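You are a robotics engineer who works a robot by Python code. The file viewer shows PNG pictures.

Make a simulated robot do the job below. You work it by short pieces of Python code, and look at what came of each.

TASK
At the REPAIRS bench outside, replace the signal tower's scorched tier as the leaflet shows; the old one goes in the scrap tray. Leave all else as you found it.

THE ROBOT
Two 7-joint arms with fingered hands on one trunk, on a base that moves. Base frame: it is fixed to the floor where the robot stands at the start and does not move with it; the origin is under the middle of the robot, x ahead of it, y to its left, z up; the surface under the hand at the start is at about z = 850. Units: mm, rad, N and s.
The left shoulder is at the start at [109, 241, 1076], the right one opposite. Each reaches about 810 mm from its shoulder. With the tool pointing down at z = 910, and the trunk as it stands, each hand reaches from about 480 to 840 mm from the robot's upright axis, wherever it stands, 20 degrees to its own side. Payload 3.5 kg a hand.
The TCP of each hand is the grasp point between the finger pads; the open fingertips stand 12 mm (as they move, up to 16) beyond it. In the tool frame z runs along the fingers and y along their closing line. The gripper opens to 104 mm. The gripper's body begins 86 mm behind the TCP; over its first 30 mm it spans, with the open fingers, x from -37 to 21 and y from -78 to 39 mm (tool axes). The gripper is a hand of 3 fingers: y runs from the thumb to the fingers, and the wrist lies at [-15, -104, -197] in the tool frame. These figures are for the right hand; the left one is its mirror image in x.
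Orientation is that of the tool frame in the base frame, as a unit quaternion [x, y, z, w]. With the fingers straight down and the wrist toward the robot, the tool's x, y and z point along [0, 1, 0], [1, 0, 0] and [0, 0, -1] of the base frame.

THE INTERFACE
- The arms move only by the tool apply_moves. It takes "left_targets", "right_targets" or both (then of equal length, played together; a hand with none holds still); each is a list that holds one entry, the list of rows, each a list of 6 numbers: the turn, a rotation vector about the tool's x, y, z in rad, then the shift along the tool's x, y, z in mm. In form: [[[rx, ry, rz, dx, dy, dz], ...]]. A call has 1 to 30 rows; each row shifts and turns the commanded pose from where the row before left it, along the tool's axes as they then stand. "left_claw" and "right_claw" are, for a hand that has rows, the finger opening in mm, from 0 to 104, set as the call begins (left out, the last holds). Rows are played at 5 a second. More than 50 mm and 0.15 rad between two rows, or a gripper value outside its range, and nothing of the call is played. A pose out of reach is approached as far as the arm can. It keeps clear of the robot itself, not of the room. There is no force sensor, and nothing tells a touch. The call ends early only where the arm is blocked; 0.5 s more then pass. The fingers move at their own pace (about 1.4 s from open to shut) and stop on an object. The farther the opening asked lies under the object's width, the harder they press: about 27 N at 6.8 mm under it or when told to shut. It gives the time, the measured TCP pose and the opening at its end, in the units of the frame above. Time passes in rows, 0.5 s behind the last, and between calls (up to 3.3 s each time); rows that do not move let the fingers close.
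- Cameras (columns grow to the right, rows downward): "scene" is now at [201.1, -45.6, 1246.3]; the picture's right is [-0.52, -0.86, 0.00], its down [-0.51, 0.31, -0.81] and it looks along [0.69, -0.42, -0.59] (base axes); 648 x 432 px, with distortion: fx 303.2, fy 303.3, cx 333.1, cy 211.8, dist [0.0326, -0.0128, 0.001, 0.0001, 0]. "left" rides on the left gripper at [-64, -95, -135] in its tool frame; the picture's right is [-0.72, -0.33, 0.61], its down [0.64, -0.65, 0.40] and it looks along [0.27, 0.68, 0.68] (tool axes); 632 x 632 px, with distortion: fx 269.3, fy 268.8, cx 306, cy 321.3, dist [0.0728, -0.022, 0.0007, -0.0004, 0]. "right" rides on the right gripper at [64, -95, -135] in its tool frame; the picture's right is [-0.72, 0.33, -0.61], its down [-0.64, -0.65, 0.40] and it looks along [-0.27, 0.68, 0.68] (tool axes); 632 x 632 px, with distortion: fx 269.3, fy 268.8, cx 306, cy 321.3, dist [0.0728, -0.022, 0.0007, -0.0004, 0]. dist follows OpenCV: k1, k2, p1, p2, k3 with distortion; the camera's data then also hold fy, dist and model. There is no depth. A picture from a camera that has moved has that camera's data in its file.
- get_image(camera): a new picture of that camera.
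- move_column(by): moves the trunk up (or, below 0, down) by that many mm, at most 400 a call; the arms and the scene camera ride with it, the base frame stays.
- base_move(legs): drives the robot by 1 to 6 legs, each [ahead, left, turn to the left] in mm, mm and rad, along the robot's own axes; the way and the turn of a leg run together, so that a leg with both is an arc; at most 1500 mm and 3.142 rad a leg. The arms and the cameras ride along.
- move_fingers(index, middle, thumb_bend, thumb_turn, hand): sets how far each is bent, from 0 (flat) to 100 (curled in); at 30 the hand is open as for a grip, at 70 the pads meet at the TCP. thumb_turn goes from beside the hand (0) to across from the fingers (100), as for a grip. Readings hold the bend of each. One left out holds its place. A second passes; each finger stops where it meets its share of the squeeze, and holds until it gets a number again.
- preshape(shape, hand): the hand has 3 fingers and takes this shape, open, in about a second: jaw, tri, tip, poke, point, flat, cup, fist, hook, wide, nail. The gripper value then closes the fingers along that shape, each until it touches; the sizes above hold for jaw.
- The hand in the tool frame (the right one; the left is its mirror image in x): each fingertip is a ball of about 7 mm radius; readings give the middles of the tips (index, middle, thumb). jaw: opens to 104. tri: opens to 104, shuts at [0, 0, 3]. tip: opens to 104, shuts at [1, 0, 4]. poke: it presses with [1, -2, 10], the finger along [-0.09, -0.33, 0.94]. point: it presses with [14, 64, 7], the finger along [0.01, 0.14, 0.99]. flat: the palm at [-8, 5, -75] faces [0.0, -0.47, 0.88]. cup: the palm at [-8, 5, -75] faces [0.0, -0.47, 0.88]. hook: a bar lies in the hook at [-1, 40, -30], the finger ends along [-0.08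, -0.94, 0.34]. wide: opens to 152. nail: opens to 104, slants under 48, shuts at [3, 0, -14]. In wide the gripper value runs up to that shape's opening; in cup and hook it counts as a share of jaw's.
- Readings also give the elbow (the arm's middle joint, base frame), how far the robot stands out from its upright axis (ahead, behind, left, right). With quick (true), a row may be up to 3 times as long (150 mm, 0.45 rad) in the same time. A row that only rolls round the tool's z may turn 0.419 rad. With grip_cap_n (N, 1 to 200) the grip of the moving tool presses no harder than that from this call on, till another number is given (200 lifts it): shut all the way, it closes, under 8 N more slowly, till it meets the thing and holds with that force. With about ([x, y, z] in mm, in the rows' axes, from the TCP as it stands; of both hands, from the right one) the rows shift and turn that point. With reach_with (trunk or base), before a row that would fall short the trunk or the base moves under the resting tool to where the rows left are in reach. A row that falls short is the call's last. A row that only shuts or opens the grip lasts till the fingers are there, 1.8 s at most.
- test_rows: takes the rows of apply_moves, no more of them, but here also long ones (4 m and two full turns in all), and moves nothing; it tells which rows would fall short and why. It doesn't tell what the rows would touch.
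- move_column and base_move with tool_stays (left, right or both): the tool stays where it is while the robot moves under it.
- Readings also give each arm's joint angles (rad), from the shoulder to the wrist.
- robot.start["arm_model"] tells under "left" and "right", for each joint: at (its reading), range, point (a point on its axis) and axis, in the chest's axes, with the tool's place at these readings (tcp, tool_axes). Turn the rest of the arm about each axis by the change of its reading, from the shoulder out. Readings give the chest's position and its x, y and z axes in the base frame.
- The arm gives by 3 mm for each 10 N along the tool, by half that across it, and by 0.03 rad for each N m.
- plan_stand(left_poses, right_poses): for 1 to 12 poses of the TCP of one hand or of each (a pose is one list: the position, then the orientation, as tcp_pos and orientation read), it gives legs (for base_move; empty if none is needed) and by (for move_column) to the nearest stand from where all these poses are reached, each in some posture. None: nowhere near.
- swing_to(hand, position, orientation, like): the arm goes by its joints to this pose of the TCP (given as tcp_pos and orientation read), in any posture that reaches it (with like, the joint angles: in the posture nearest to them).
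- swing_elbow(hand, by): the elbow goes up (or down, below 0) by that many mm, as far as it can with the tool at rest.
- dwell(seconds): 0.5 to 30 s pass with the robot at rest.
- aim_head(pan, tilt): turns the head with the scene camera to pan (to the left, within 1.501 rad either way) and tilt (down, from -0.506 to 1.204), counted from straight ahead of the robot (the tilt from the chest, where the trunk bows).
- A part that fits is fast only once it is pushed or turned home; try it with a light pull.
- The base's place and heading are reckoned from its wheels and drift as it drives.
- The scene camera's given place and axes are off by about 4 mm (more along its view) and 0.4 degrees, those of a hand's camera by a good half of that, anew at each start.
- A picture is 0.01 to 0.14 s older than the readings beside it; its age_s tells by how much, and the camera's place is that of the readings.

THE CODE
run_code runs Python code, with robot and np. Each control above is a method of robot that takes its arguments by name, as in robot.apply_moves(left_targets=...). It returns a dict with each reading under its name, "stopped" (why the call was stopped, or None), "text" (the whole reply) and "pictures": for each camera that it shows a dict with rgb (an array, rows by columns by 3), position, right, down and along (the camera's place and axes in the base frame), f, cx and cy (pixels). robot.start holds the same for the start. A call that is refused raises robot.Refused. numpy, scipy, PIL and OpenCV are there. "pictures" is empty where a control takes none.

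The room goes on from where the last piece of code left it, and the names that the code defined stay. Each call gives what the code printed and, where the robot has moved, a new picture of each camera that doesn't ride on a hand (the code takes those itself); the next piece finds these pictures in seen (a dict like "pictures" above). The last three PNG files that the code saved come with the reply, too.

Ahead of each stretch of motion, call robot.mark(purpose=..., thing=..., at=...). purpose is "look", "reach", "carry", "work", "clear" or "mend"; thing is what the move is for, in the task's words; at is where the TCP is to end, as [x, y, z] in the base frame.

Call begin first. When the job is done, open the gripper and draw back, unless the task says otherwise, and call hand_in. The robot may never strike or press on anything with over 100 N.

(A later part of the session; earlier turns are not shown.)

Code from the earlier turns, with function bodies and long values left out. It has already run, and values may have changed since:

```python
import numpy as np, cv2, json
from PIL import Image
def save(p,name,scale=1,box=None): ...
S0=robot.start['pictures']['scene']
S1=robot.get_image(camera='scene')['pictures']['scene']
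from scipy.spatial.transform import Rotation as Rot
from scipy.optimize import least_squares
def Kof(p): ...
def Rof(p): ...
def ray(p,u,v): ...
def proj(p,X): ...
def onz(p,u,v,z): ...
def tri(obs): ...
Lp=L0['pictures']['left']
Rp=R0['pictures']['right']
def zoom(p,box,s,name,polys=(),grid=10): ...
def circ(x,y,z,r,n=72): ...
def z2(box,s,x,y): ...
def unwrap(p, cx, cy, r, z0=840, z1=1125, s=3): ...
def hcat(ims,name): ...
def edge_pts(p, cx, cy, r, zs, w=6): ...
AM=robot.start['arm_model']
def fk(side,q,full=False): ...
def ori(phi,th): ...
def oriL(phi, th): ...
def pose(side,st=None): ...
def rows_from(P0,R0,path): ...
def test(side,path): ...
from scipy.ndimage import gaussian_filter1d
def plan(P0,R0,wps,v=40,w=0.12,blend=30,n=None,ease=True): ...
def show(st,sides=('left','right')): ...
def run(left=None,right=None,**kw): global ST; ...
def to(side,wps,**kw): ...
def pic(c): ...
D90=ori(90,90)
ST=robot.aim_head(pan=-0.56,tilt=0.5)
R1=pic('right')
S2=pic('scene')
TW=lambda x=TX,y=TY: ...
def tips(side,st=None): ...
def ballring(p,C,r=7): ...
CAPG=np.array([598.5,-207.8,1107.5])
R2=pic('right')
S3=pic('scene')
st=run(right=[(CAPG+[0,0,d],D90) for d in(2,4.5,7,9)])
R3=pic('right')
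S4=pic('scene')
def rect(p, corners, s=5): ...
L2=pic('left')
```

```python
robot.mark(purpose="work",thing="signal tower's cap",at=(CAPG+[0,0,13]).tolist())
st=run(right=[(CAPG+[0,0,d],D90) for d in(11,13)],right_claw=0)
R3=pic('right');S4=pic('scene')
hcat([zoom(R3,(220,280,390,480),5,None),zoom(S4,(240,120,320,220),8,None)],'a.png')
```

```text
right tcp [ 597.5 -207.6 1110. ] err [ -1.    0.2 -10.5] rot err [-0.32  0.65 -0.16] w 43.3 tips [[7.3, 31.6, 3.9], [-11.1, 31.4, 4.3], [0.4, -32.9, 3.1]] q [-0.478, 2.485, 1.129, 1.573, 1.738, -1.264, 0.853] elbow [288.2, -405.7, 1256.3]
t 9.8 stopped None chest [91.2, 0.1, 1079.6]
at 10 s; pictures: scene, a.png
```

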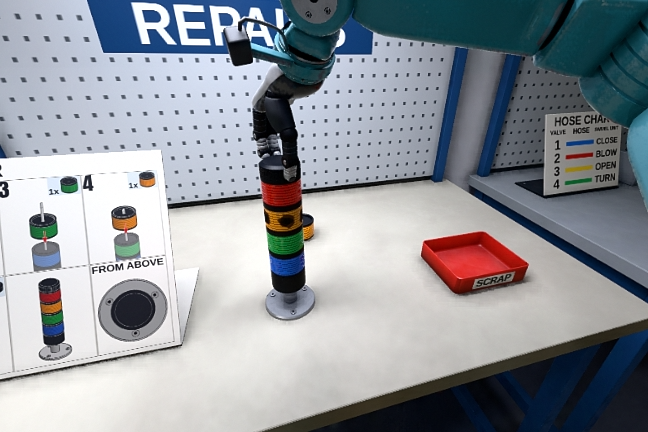

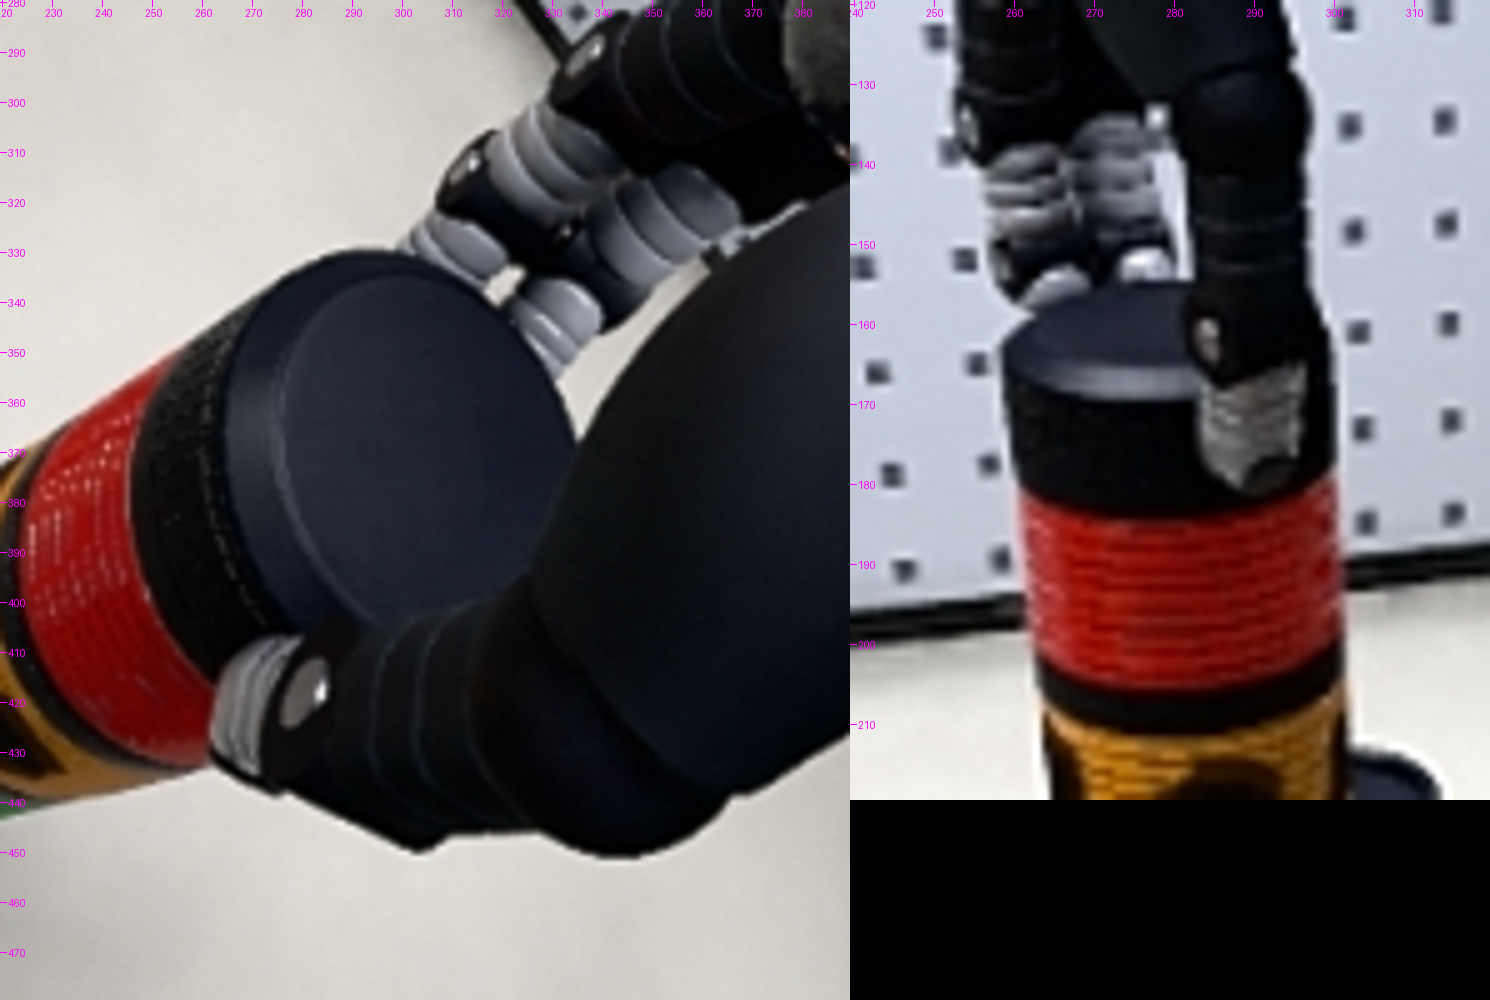

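```python
CAPC=np.array([597.6,-209.6])
def cap_pose(deg,z,base=np.array([597.8,-207.8])):
    Rz=Rot.from_euler('z',deg,degrees=True).as_matrix()
    xy=CAPC+Rz[:2,:2]@(base-CAPC);return (np.array([*xy,z]),Rz@D90)
print(test('right',[cap_pose(a,1113) for a in(30,60,90,120)]))
print(test('right',[cap_pose(a,1113) for a in(-30,-60,-90)]))
robot.mark(purpose="work",thing="signal tower's cap",at=cap_pose(24,1113)[0].round(1).tolist())
st=run(right=[cap_pose(0,1116),cap_pose(2,1113)]+[cap_pose(a,1113) for a in(6,12,18,24)])
R4=pic('right');S5=pic('scene')
hcat([zoom(R4,(220,280,390,480),5,None),zoom(S5,(240,120,320,220),8,None)],'a.png')
```

```text
right hand would fall short: row 3, 4 (row 3: joint 2 at its end (1 is at the shoulder); short by 0.0 mm and 0.192 rad; no clear posture reaches the last pose from here; it does with the base 100.0 mm ahead and 0.0 to the left; it does with the tool turned by [0.262, -0.454, 0.0] rad about the base axes; with reach_with the robot looks for a place from which the rows are in reach)
right fingertips at the last pose, as now bent (base frame): [[575.0, -187.0, 1120.0], [591.0, -178.0, 1120.0], [613.0, -239.0, 1121.0]]
right hand would fall short: row 1, 2, 3 (row 1: joint 2 at its end (1 is at the shoulder); short by 1.0 mm and 0.07 rad; another posture of the arm reaches the last pose; with reach_with the robot looks for a place from which the rows are in reach)
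right fingertips at the last pose, as now bent (base frame): [[608.0, -241.0, 1120.0], [590.0, -241.0, 1120.0], [602.0, -177.0, 1121.0]]
right tcp [ 597.3 -207.6 1109.5] err [ 0.2  0.3 -3.5] rot err [-0.29  0.19 -0.08] w 43.1 tips [[7.4, 31.9, 3.8], [-11.1, 31.4, 4.3], [0.4, -32.9, 3.1]] q [-0.59, 2.395, 1.26, 1.513, 1.874, -1.196, 0.337] elbow [292.0, -426.4, 1227.2]
t 11.4 stopped None chest [90.8, -0.4, 1080.5]
at 11 s; pictures: scene, a.png
```

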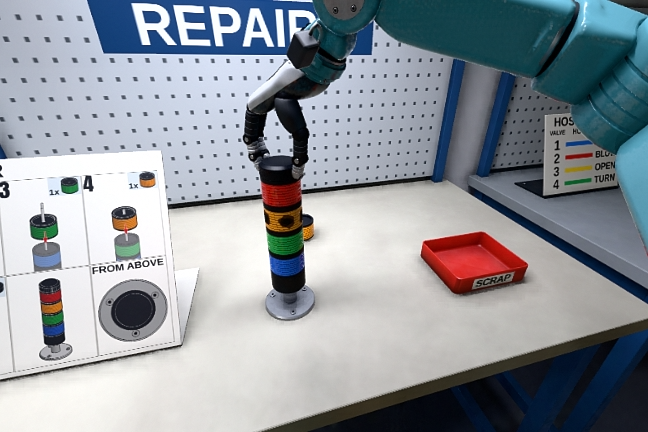

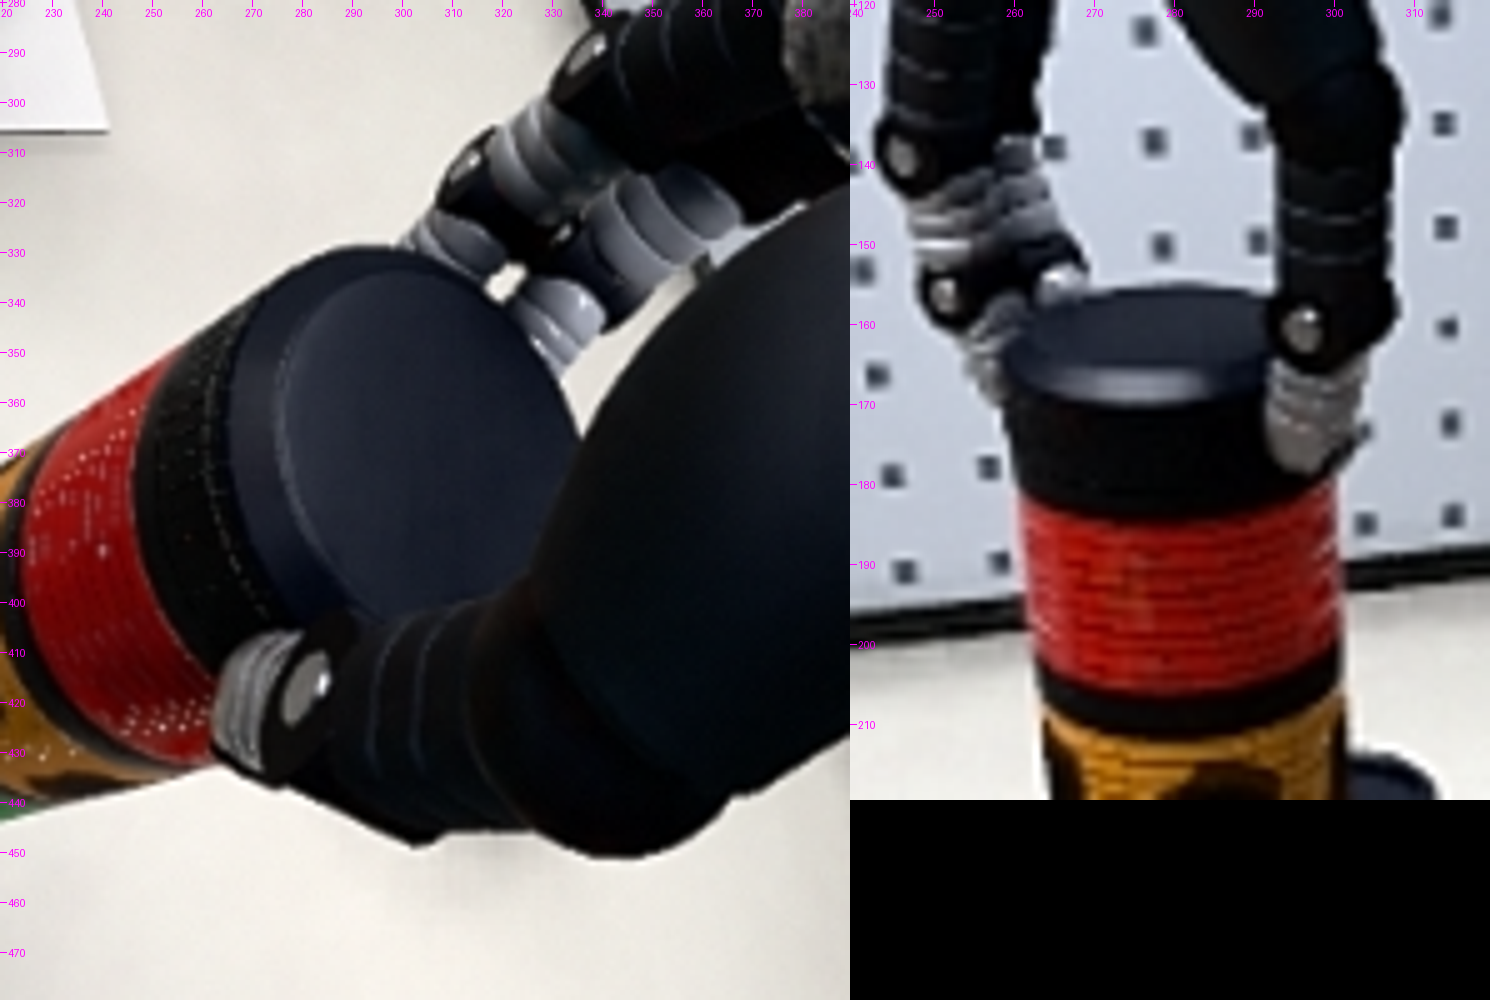

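```python
robot.mark(purpose="work",thing="signal tower's cap",at=cap_pose(64,1113)[0].round(1).tolist())
st=run(right=[cap_pose(a,1113) for a in(29,36,43,50,57,62,64)])
R5=pic('right');S6=pic('scene')
hcat([zoom(R5,(220,280,390,480),5,None),zoom(S6,(240,120,320,220),8,None)],'a.png')
```

```text
right tcp [ 596.8 -207.5 1110. ] err [ 0.7  1.1 -3. ] rot err [ 0.06 -0.25 -0.13] w 43.1 tips [[6.0, 31.5, 3.7], [-11.1, 31.4, 4.3], [1.0, -31.7, 2.8]] q [-0.785, 2.445, 1.452, 1.182, 2.224, -1.382, -0.569] elbow [326.5, -413.3, 1201.7]
t 13.0 stopped None chest [90.9, -0.4, 1080.6]
at 13 s; pictures: scene, a.png
```

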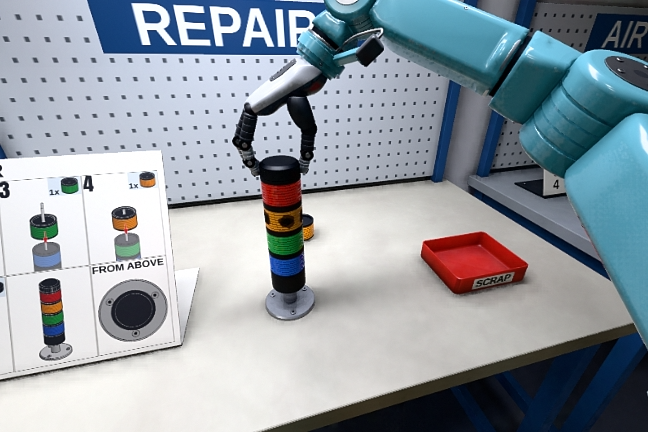

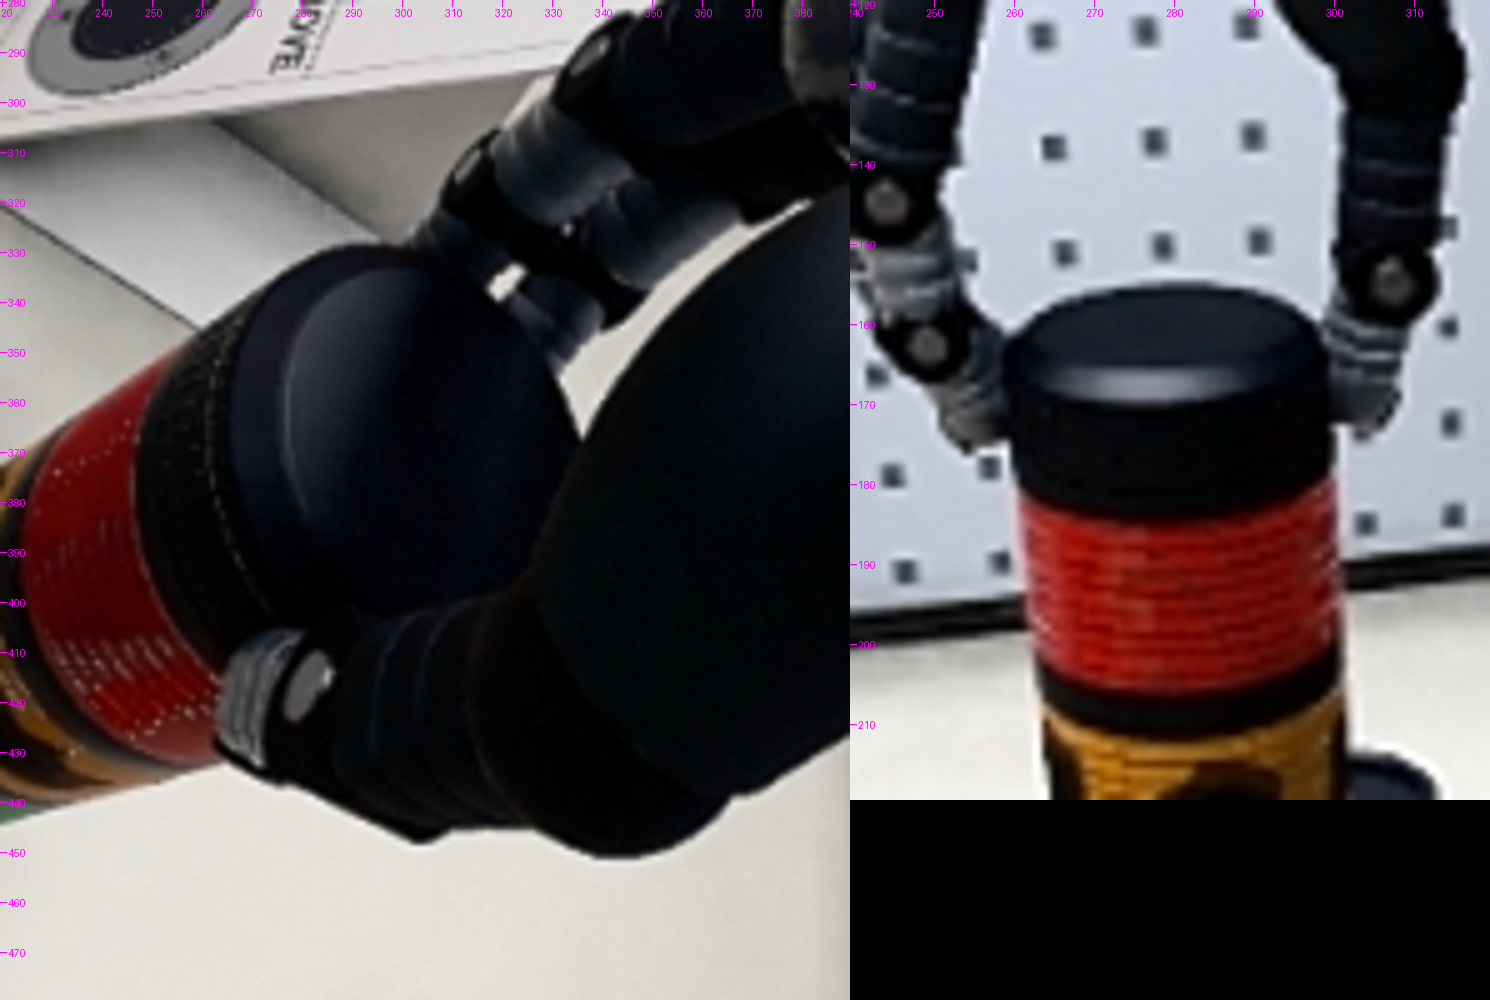

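```python
def vprof(p,u0,u1,v0,v1): return p['rgb'][v0:v1,u0:u1].astype(float)
def vedge(p,u0,u1,v0,v1,ch):
    a=vprof(p,u0,u1,v0,v1); a=(a.mean(2) if ch is None else a[...,ch]).mean(1)
    g=np.abs(np.diff(a));i=g.argmax();w=g[max(i-2,0):i+3]**2;return v0+.5+(np.arange(max(i-2,0),max(i-2,0)+len(w))*w).sum()/w.sum()
for nm,p in(('S2',S2),('S3',S3),('S4 pull',S4),('S5 24',S5),('S6 64',S6)):
    a=vedge(p,279,282,150,160,None);b=vedge(p,273,281,180,188,0);c=vedge(p,275,283,202,209,0);d=vedge(p,272,279,167,174,None);e=vedge(p,286,292,272,280,2)
    print(nm,np.round([a,d,b,c,e],2),'top-redtop',round(b-a,2),'shoulder-redtop',round(b-d,2),'red',round(c-b,2),round(e-c,2))
def bright(p,g=0.5):
    q=dict(p);q['rgb']=(255*(p['rgb']/255.)**g).astype(np.uint8);return q
hcat([zoom(bright(p),(240,320,310,430),7,None) for p in(R2,R4,R5)],'a.png')
```

```text
S2 [154.32 169.54 185.13 205.57 275.08] top-redtop 30.8 shoulder-redtop 15.59 red 20.44 69.51
S3 [154.37 169.62 185.16 205.64 275.03] top-redtop 30.79 shoulder-redtop 15.54 red 20.48 69.39
S4 pull [154.42 169.36 184.67 205.51 275.  ] top-redtop 30.25 shoulder-redtop 15.31 red 20.84 69.49
S5 24 [154.68 169.82 185.39 206.19 275.36] top-redtop 30.72 shoulder-redtop 15.57 red 20.8 69.16
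S6 64 [154.55 169.69 185.38 206.07 275.39] top-redtop 30.83 shoulder-redtop 15.69 red 20.69 69.32
at 13 s; pictures: a.png
```

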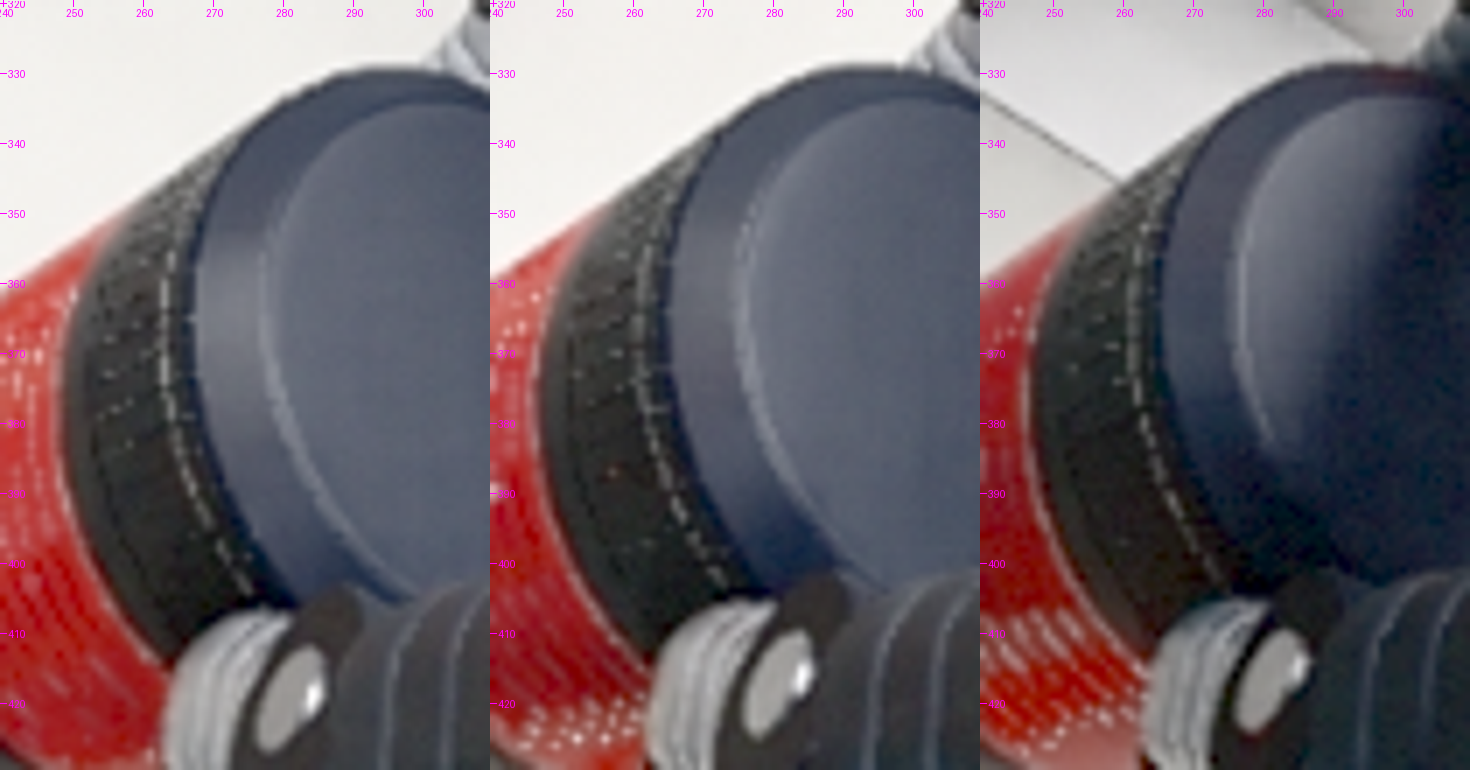

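```python
def samp(p,X):
    sh=X.shape[:-1];uv=proj(p,X.reshape(-1,3)).astype(np.float32).reshape(*sh,2)
    return cv2.remap(p['rgb'].astype(np.float32),uv[...,0],uv[...,1],cv2.INTER_CUBIC)
import matplotlib; matplotlib.use('Agg'); import matplotlib.pyplot as plt
fig,ax=plt.subplots(3,1,figsize=(14,10))
Zs=np.arange(1035,1130,.1)
for nm,p in(('R2',R2),('R3',R3),('R4',R4),('R5',R5)):
    cx,cy=CAPC
    a0=np.arctan2(p['position'][1]-cy,p['position'][0]-cx);A=a0+np.linspace(-.5,.3,60)
    AA,ZZ=np.meshgrid(A,Zs);c=samp(p,np.stack([cx+29*np.cos(AA),cy+29*np.sin(AA),ZZ],-1)).mean(1)
    red=c[:,0]-c[:,2];bl=c[:,2]-c[:,0]
    def cross(y,z0,z1):
        m=(Zs>z0)&(Zs<z1);g=np.abs(np.gradient(gaussian_filter1d(y,6)))[m];w=np.clip(g-g.max()*.6,0,None);return (Zs[m]*w).sum()/w.sum()
    zr=cross(red,1084,1095);zb=cross(red,1050,1060);zs=cross(c[:,2],1108.5,1116)
    print(nm,np.round([zb,zr,zs,zr-zb,zs-zr],2))
    ax[0].plot(Zs-zr,red/red.max(),label=nm);ax[1].plot(Zs-zr,c[:,2]);ax[2].plot(Zs-zr,bl);
ax[0].legend();ax[1].set_xlim(-5,40);ax[2].set_xlim(-5,40);ax[2].set_ylim(-10,30);plt.savefig('a.png',dpi=80)
```

```text
Traceback (most recent call last):
  File "code19", line 5, in <module>
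    import matplotlib; matplotlib.use('Agg'); import matplotlib.pyplot as plt
    ^^^^^^^^^^^^^^^^^
ModuleNotFoundError: No module named 'matplotlib'
at 13 s; pictures: none, as the robot has not moved
```

```python
Zs=np.arange(1035,1130,.1);ims=[]
for nm,p in(('R2',R2),('R3',R3),('R4',R4),('R5',R5)):
    cx,cy=CAPC
    a0=np.arctan2(p['position'][1]-cy,p['position'][0]-cx);A=a0+np.linspace(-.5,.3,60)
    AA,ZZ=np.meshgrid(A,Zs);cc=samp(p,np.stack([cx+29*np.cos(AA),cy+29*np.sin(AA),ZZ],-1));c=cc.mean(1)
    red=c[:,0]-c[:,2];bl=c[:,2]-c[:,0]
    def cross(y,z0,z1):
        m=(Zs>z0)&(Zs<z1);g=np.abs(np.gradient(gaussian_filter1d(y,6)))[m];w=np.clip(g-g.max()*.6,0,None);return (Zs[m]*w).sum()/w.sum()
    zr=cross(red,1084,1095);zb=cross(red,1050,1060);zs=cross(c[:,2],1109.5,1116)
    m=(Zs>1103)&(Zs<1111);zk=Zs[m][c[m,1].argmax()]
    print(nm,np.round([zb,zr,zs,zk,zr-zb,zs-zr,zk-zr],2))
    ims.append(Image.fromarray((255*np.clip(cc[::-1]/255,0,1)**.5).astype(np.uint8)).resize((300,950)))
hcat(ims,'a.png')
```

```text
R2 [1052.28 1093.8  1112.44 1103.4    41.51   18.64    9.6 ]
R3 [1056.37 1091.99 1115.63 1110.9    35.61   23.64   18.91]
R4 [1055.23 1092.1  1115.44 1110.8    36.88   23.33   18.7 ]
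R5 [1053.53 1093.38 1113.25 1111.     39.86   19.87   17.62]
at 13 s; pictures: a.png
```

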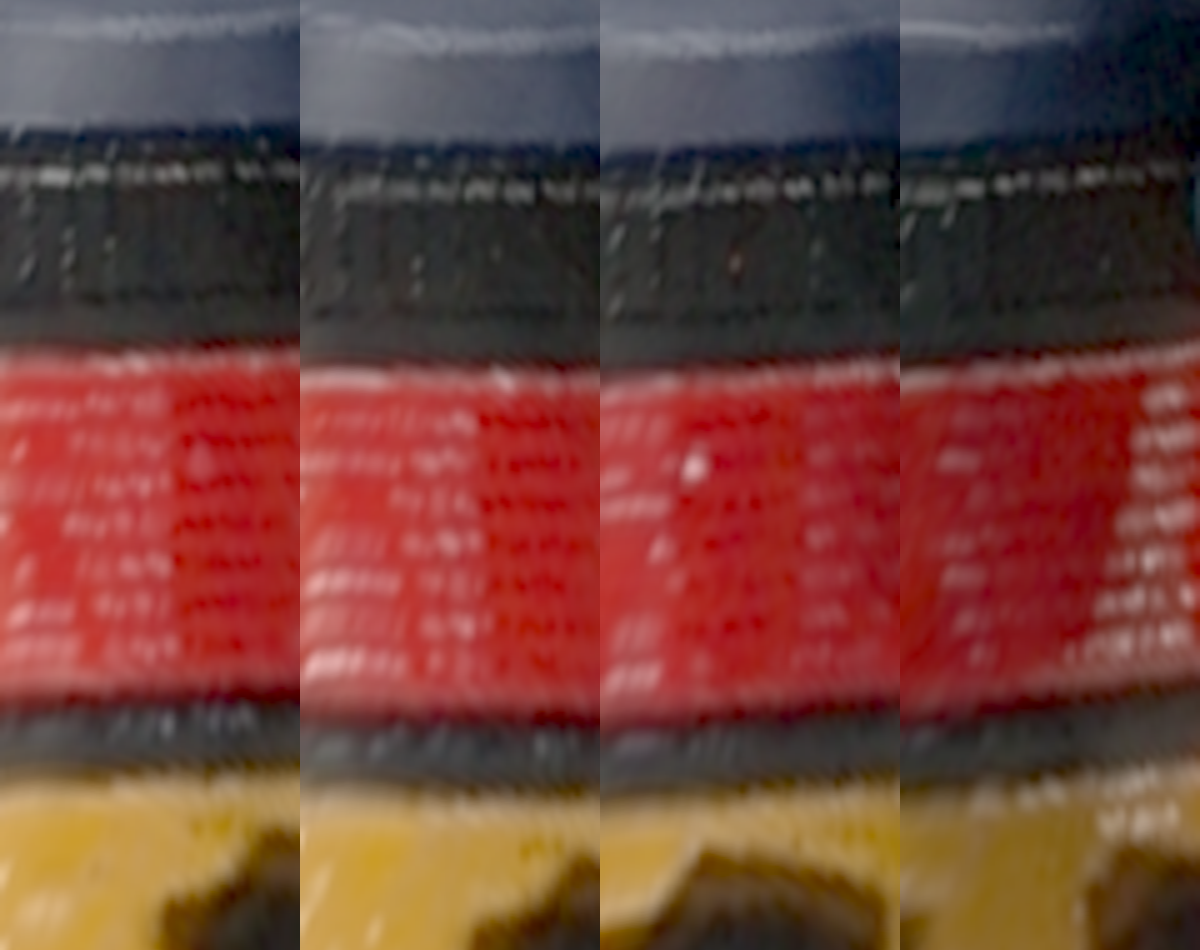

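```python
hcat([zoom(R1,(20,60,85,130),9,None),zoom(R2,(0,0,140,140),5,None)],'a.png')
zoom(R4,(0,0,320,320),3.8,'b.png',grid=50);zoom(R5,(40,0,420,330),3.4,'c.png',grid=50)
```

```text
at 13 s; pictures: a.png, b.png, c.png
```

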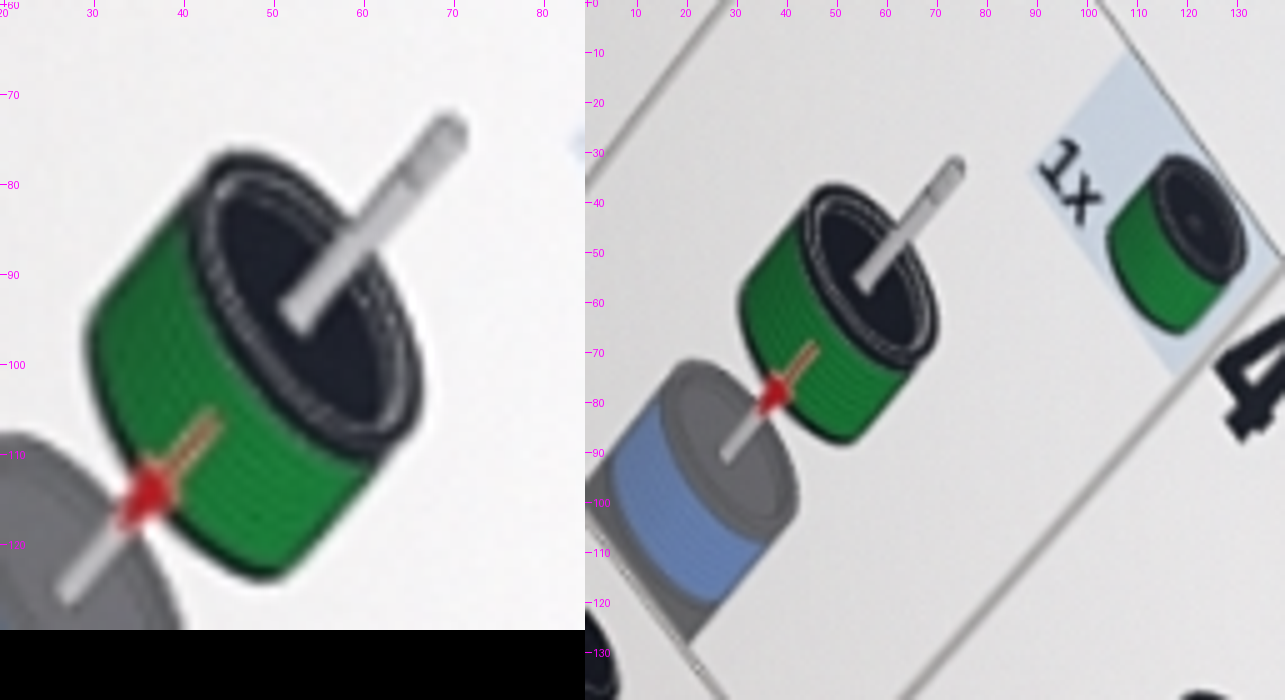

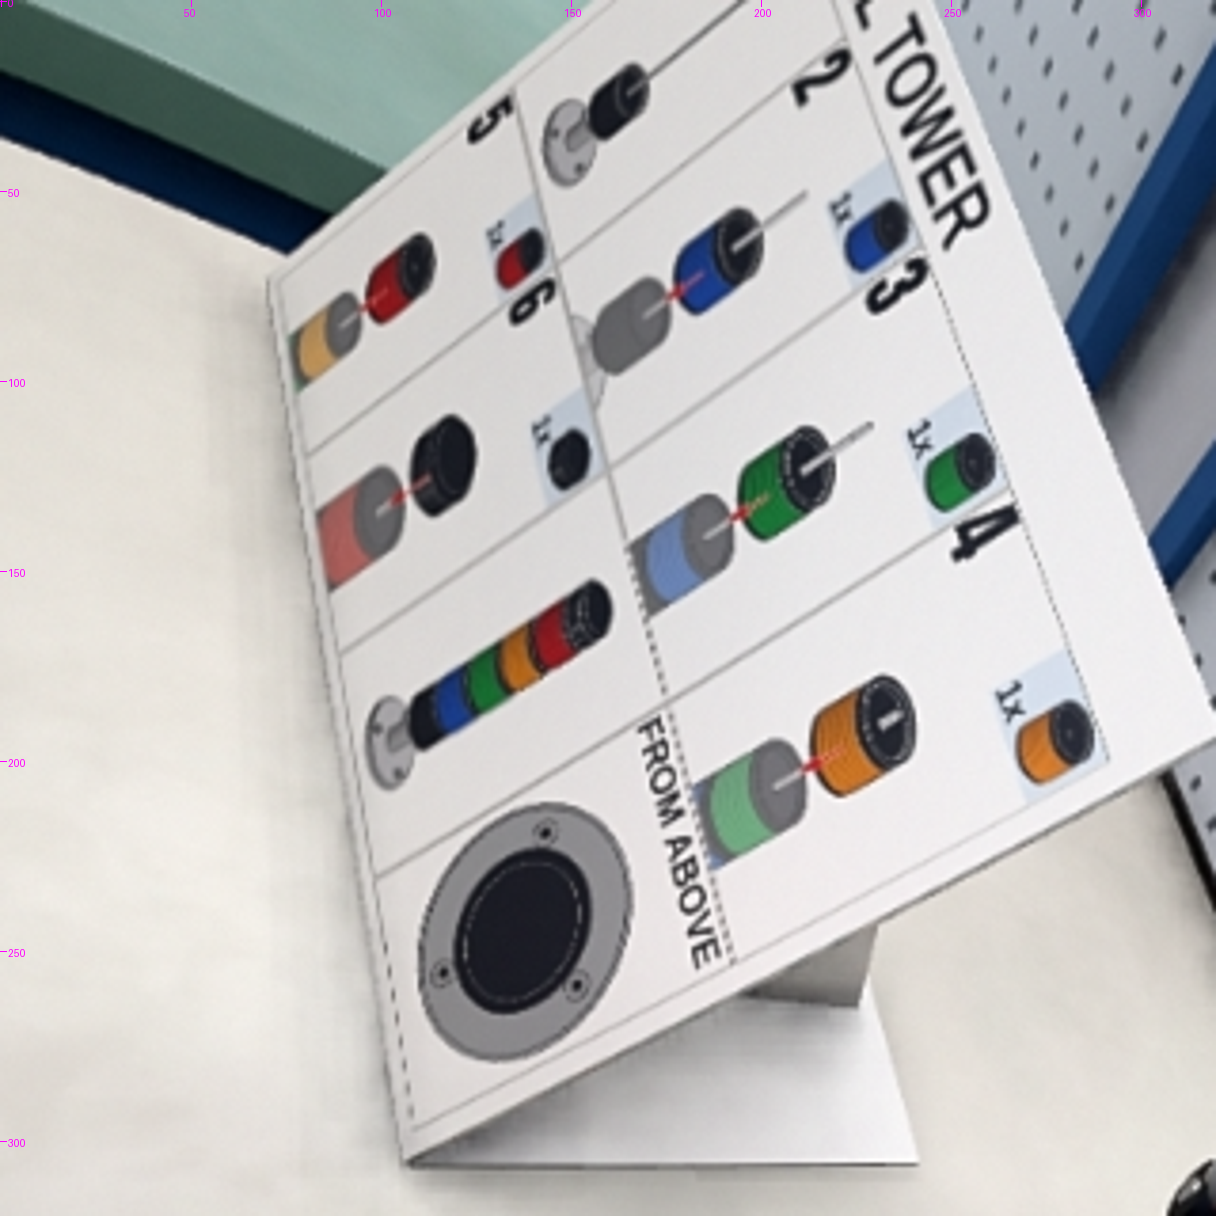

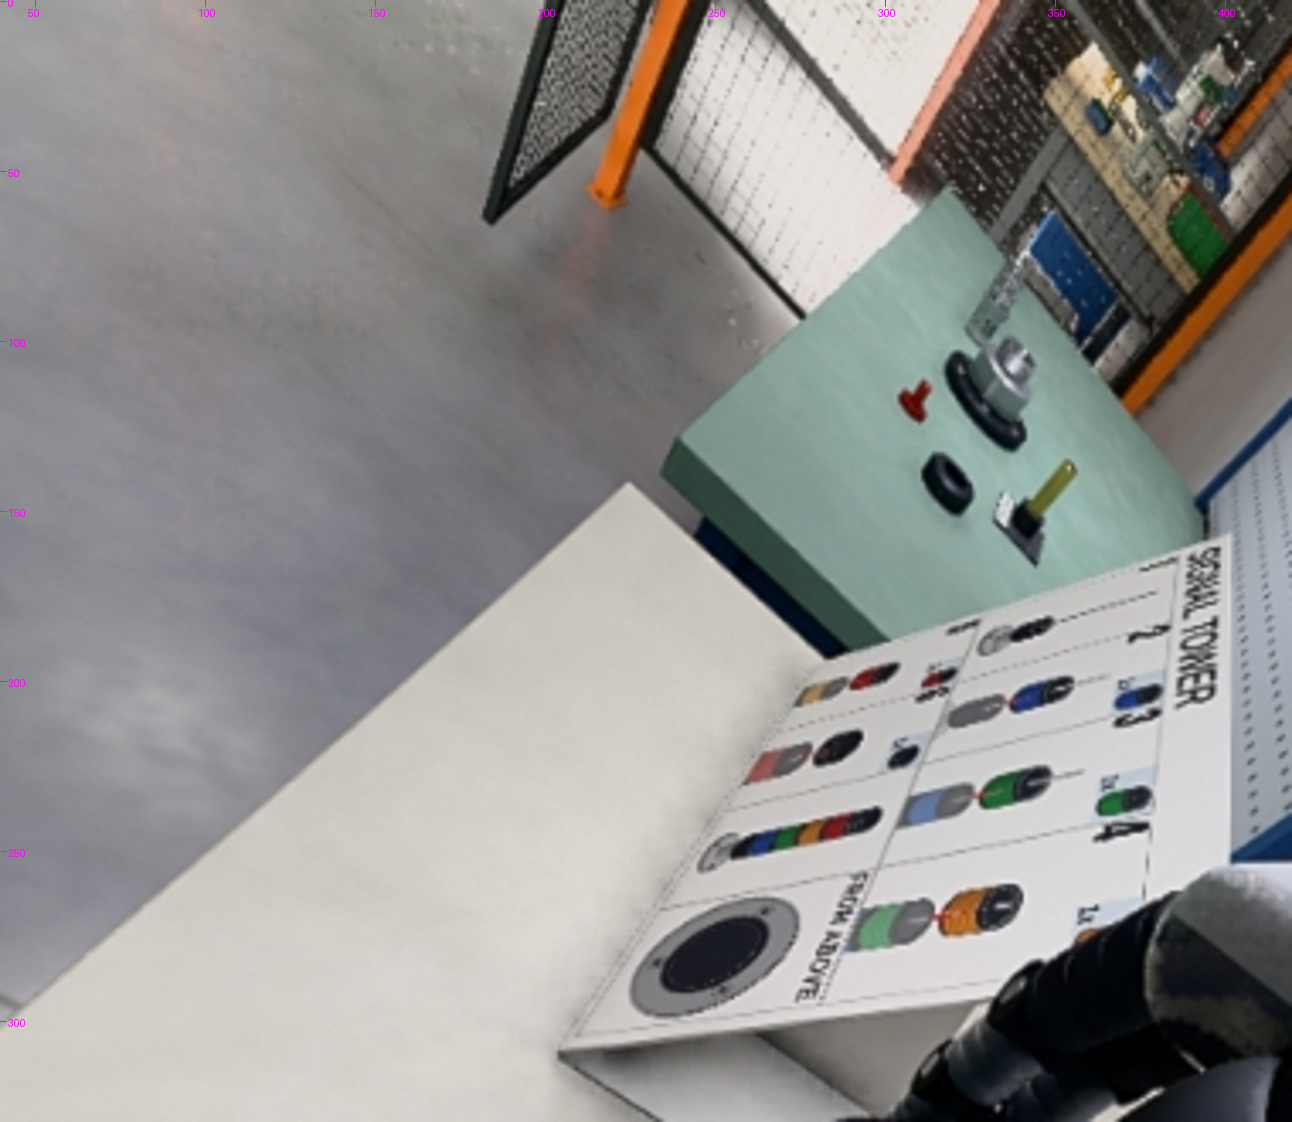

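```python
def chest(st=None):
    st=st or ST;return np.array(st['chest position'],float),np.array(st['chest axes'],float).T
def ik(side,P,R,q0,C,wq=1e-3):
    lo,hi=np.array(AM[side]['range']).T;lo=lo+.03;hi=hi-.03
    Pc=C[1].T@(P-C[0]);Rc=C[1].T@R
    def f(q):
        p,r=fk(side,q);return np.r_[(p-Pc)/200,Rot.from_matrix(r@Rc.T).as_rotvec(),wq*(q-q0)]
    s=least_squares(f,np.clip(q0,lo+1e-4,hi-1e-4),bounds=(lo,hi),max_nfev=40);return s.x,np.linalg.norm(s.fun[:6])
def stroke(C,q0):
    q,e=ik('right',*cap_pose(30,1110),q0,C);out=[]
    if e>.01: return None
    for sg in(-1,1):
        qq=q.copy();a=30
        while abs(a)<330:
            qn,e=ik('right',*cap_pose(a+sg*10,1110),qq,C)
            if e>.005 or np.abs(qn-qq).max()>.6:break
            qq=qn;a+=sg*10
        out.append(a)
    return out
q0=np.array([-0.59,2.395,1.26,1.513,1.874,-1.196,0.337])
print('now',stroke(chest(),q0))
for dz in(100,200,300):
  for x,pit in((89,.25),(40,.1),(0,0),(140,.25)):
    C=(np.array([x,0,1080.+dz]),Rot.from_euler('y',pit).as_matrix())
    print(dz,x,pit,stroke(C,q0))
def plist(ps): return [[*map(float,P),*map(float,Rot.from_matrix(R).as_quat())] for P,R in ps]
for rng in((-90,70),(-120,60),(-90,120),(-150,90)):
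    print(rng,robot.plan_stand(right_poses=plist([cap_pose(a,1110) for a in np.linspace(*rng,10)]))['text'])
```

```text
now [-20, 80]
100 89 0.25 [-30, 90]
100 40 0.1 [-20, 70]
100 0 0 [10, 30]
100 140 0.25 [-50, 120]
200 89 0.25 [-40, 100]
200 40 0.1 [-20, 70]
200 0 0 None
200 140 0.25 [-50, 130]
300 89 0.25 [-30, 90]
300 40 0.1 [10, 30]
300 0 0 None
300 140 0.25 [-40, 110]
(-90, 70) legs: [[75.0, 0.0, 0.0]]
by: 0.0
(-120, 60) legs: [[150.0, 0.0, 0.0]]
by: 0.0
(-90, 120) legs: [[150.0, 0.0, 0.0]]
by: 0.0
(-150, 90) legs: [[150.0, 75.0, 0.0]]
by: 100.0
at 13 s; pictures: scene
```

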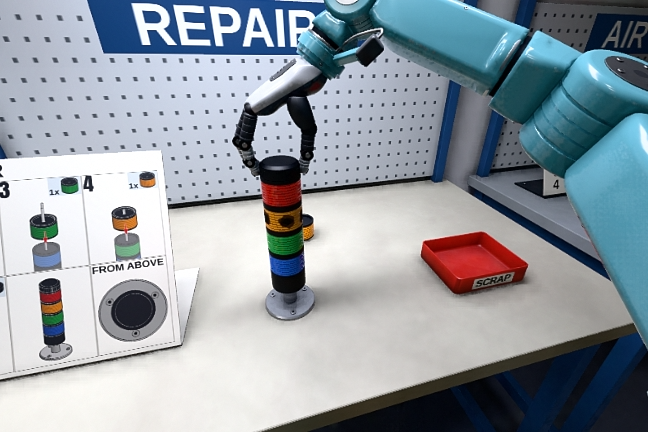

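```python
CX,CY=597.4,-207.8
def cp(deg,z): return (np.array([CX,CY,z]),Rot.from_euler('z',deg,degrees=True).as_matrix()@D90)
def sweep(a0,a1,z0,z1,step=8.2):
    n=int(np.ceil(abs(a1-a0)/step+.8));sp=np.ones(n);sp[[0,-1]]=.6;t=np.cumsum(sp)/sp.sum()
    return [cp(a0+(a1-a0)*u,z0+(z1-z0)*min(1,u*3)) for u in t]
def roll(a0,a1,z,step=15): return sweep(a0,a1,z,z,step)
def capm(p):
    a=vedge(p,279,282,145,160,None);b=vedge(p,273,281,180,188,0);c=vedge(p,275,283,202,209,0);e=vedge(p,286,292,272,280,2)
    return np.round([a,b,c,e,b-a,c-a],2)
print(test('right',[cp(30,1108),cp(-20,1108),cp(30,1112),cp(74,1112)]))
TURN=64
robot.mark(purpose="work",thing="signal tower's cap",at=[CX,CY,1112])
run(right=[cp(64,1110),cp(64,1108)],right_claw=68)
run(right=roll(64,-20,1108))
run(right=[cp(-20,1108)],right_claw=0)
run(right=[cp(-20,1110.5),cp(-20,1112)]+roll(-20,74,1112,12));TURN+=94
R6=pic('right');S7=pic('scene');print(capm(S2),capm(S6),capm(S7))
hcat([zoom(bright(R6),(220,280,390,480),5,None),zoom(bright(S7),(240,120,320,220),8,None)],'a.png')
```

```text
every row is in reach
right fingertips at the last pose, as now bent (base frame): [[600.0, -176.0, 1112.0], [616.0, -182.0, 1112.0], [587.0, -239.0, 1113.0]]
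right tcp [ 598.  -207.1 1109.5] err [0.6 0.7 1.5] rot err [ 0.15 -0.39 -0.13] w 62.1 tips [[7.1, 38.2, 3.5], [-10.9, 38.3, 4.2], [1.4, -40.3, 2.9]] q [-0.789, 2.449, 1.452, 1.176, 2.224, -1.379, -0.571] elbow [325.1, -413.1, 1201.8]
t 13.9 stopped None chest [89.6, -0.1, 1081.0]
right tcp [ 598.2 -207.  1108.2] err [0.8 0.8 0.2] rot err [ 0.04 -0.25 -0.11] w 67.4 tips [[7.2, 41.5, 4.0], [-10.1, 41.3, 4.2], [-0.1, -42.2, 3.2]] q [-0.503, 2.564, 1.152, 1.569, 1.623, -1.435, 1.241] elbow [302.5, -381.8, 1263.0]
t 15.8 stopped None chest [89.4, -0.2, 1081.2]
right tcp [ 597.9 -206.6 1107.9] err [ 0.5  1.2 -0.1] rot err [ 0.16 -0.03  0.21] w 46.0 tips [[6.3, 30.6, 4.3], [-10.7, 30.6, 3.6], [0.0, -33.5, 3.1]] q [-0.503, 2.562, 1.154, 1.569, 1.625, -1.435, 1.237] elbow [302.5, -381.8, 1263.0]
t 17.3 stopped None chest [89.4, -0.1, 1081.2]
right tcp [ 596.8 -207.  1109.3] err [-0.6  0.8 -2.7] rot err [-0.02 -0.11  0.02] w 44.3 tips [[7.2, 30.8, 4.2], [-10.7, 30.6, 3.6], [2.2, -33.2, 2.9]] q [-0.873, 2.505, 1.581, 1.047, 2.218, -1.525, -0.752] elbow [340.7, -396.5, 1190.3]
t 20.0 stopped None chest [89.6, -0.2, 1081.3]
[154.32 185.13 205.57 275.08  30.8   51.24] [154.55 185.38 206.07 275.39  30.83  51.52] [155.36 185.54 206.48 275.44  30.18  51.13]
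at 20 s; pictures: scene, a.png
```

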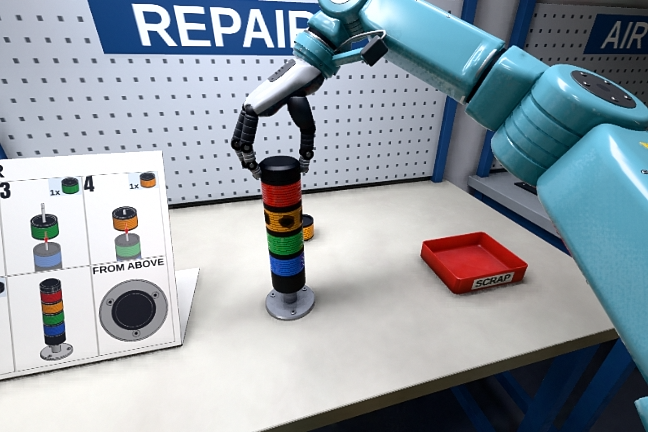

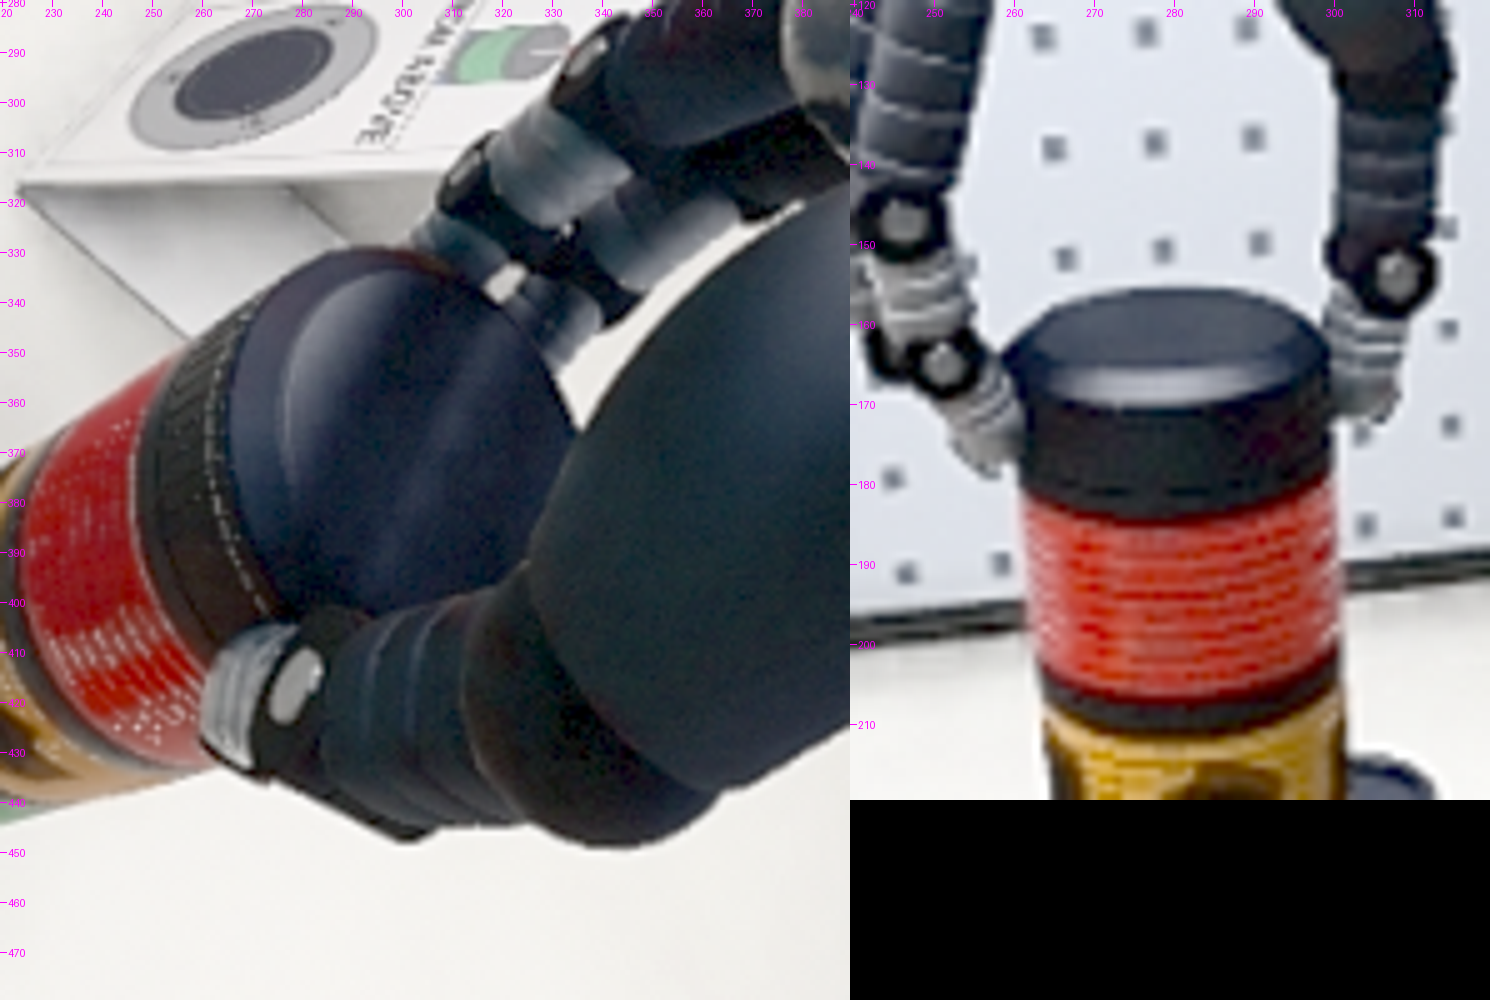

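```python
def strip(p,cx=597.4,cy=-209.6,r=29,z0=1040,z1=1130,dz=.1,a=(-.9,.5),n=140):
    a0=np.arctan2(p['position'][1]-cy,p['position'][0]-cx);A=a0+np.linspace(*a,n);Z=np.arange(z0,z1,dz)
    AA,ZZ=np.meshgrid(A,Z);return samp(p,np.stack([cx+r*np.cos(AA),cy+r*np.sin(AA),ZZ],-1)),Z,A-a0
ims=[]
for nm,p in(('R2',R2),('R3',R3),('R4',R4),('R5',R5),('R6',R6)):
    cc,Z,A=strip(p)
    red=gaussian_filter1d(cc[...,0]-.5*(cc[...,1]+cc[...,2]),5,axis=0)
    # red top edge per column (half level)
    def half(sig,z0,z1,fall):
        out=[]
        for j in range(sig.shape[1]):
            m=np.where((Z>z0)&(Z<z1))[0];g=np.gradient(sig[m,j])*(-1 if fall else 1);i=g.argmax();w=np.clip(g-.5*g[i],0,None);w[np.abs(np.arange(len(g))-i)>20]=0
            out.append((Z[m]*w).sum()/w.sum())
        return np.array(out)
    zr=half(gaussian_filter1d(cc[...,0],5,axis=0),1086,1098,True)
    pr=np.polyfit(A,zr,2);zs=np.polyval(pr,A)
    zz=np.arange(-50,35,.1);al=np.stack([np.stack([np.interp(zz+zs[j],Z,cc[:,j,k]) for k in range(3)],-1) for j in range(len(A))],1)
    m=(A>-.5)&(A<.2);prof=al[:,m].mean(1)
    g=prof[:,1];mk=(zz>15)&(zz<20.5);w=np.clip(g[mk]-(g[mk].max()*.5+.5*np.median(g[(zz>8)&(zz<14)])),0,None);zk=(zz[mk]*w).sum()/w.sum()
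    ms=(zz>3)&(zz<8);seam=zz[ms][g[ms].argmin()]
    go=-np.gradient(gaussian_filter1d(prof[:,0],4));mo=(zz>-47)&(zz<-38);w=np.clip(go[mo]-.5*go[mo].max(),0,None);zo=(zz[mo]*w).sum()/w.sum()
    print(nm,'knurl line',round(zk,2),'seam',round(seam,1),round(g[ms].min()/np.median(g[(zz>8)&(zz<14)]),2),'orange top',round(zo,2),'sum',round(zk-zo,2))
    ims.append(Image.fromarray((255*np.clip(al[::-1][:450]/160,0,1)**.6).astype(np.uint8)).resize((280,900)))
hcat(ims,'a.png')
```

```text
R2 knurl line 18.22 seam 6.0 0.68 orange top -42.7 sum 60.92
R3 knurl line 18.18 seam 6.0 0.86 orange top -42.75 sum 60.93
R4 knurl line 17.84 seam 5.9 0.79 orange top -42.88 sum 60.72
R5 knurl line 17.94 seam 6.1 0.92 orange top -42.15 sum 60.08
R6 knurl line 17.43 seam 5.5 0.81 orange top -42.33 sum 59.76
at 20 s; pictures: a.png
```

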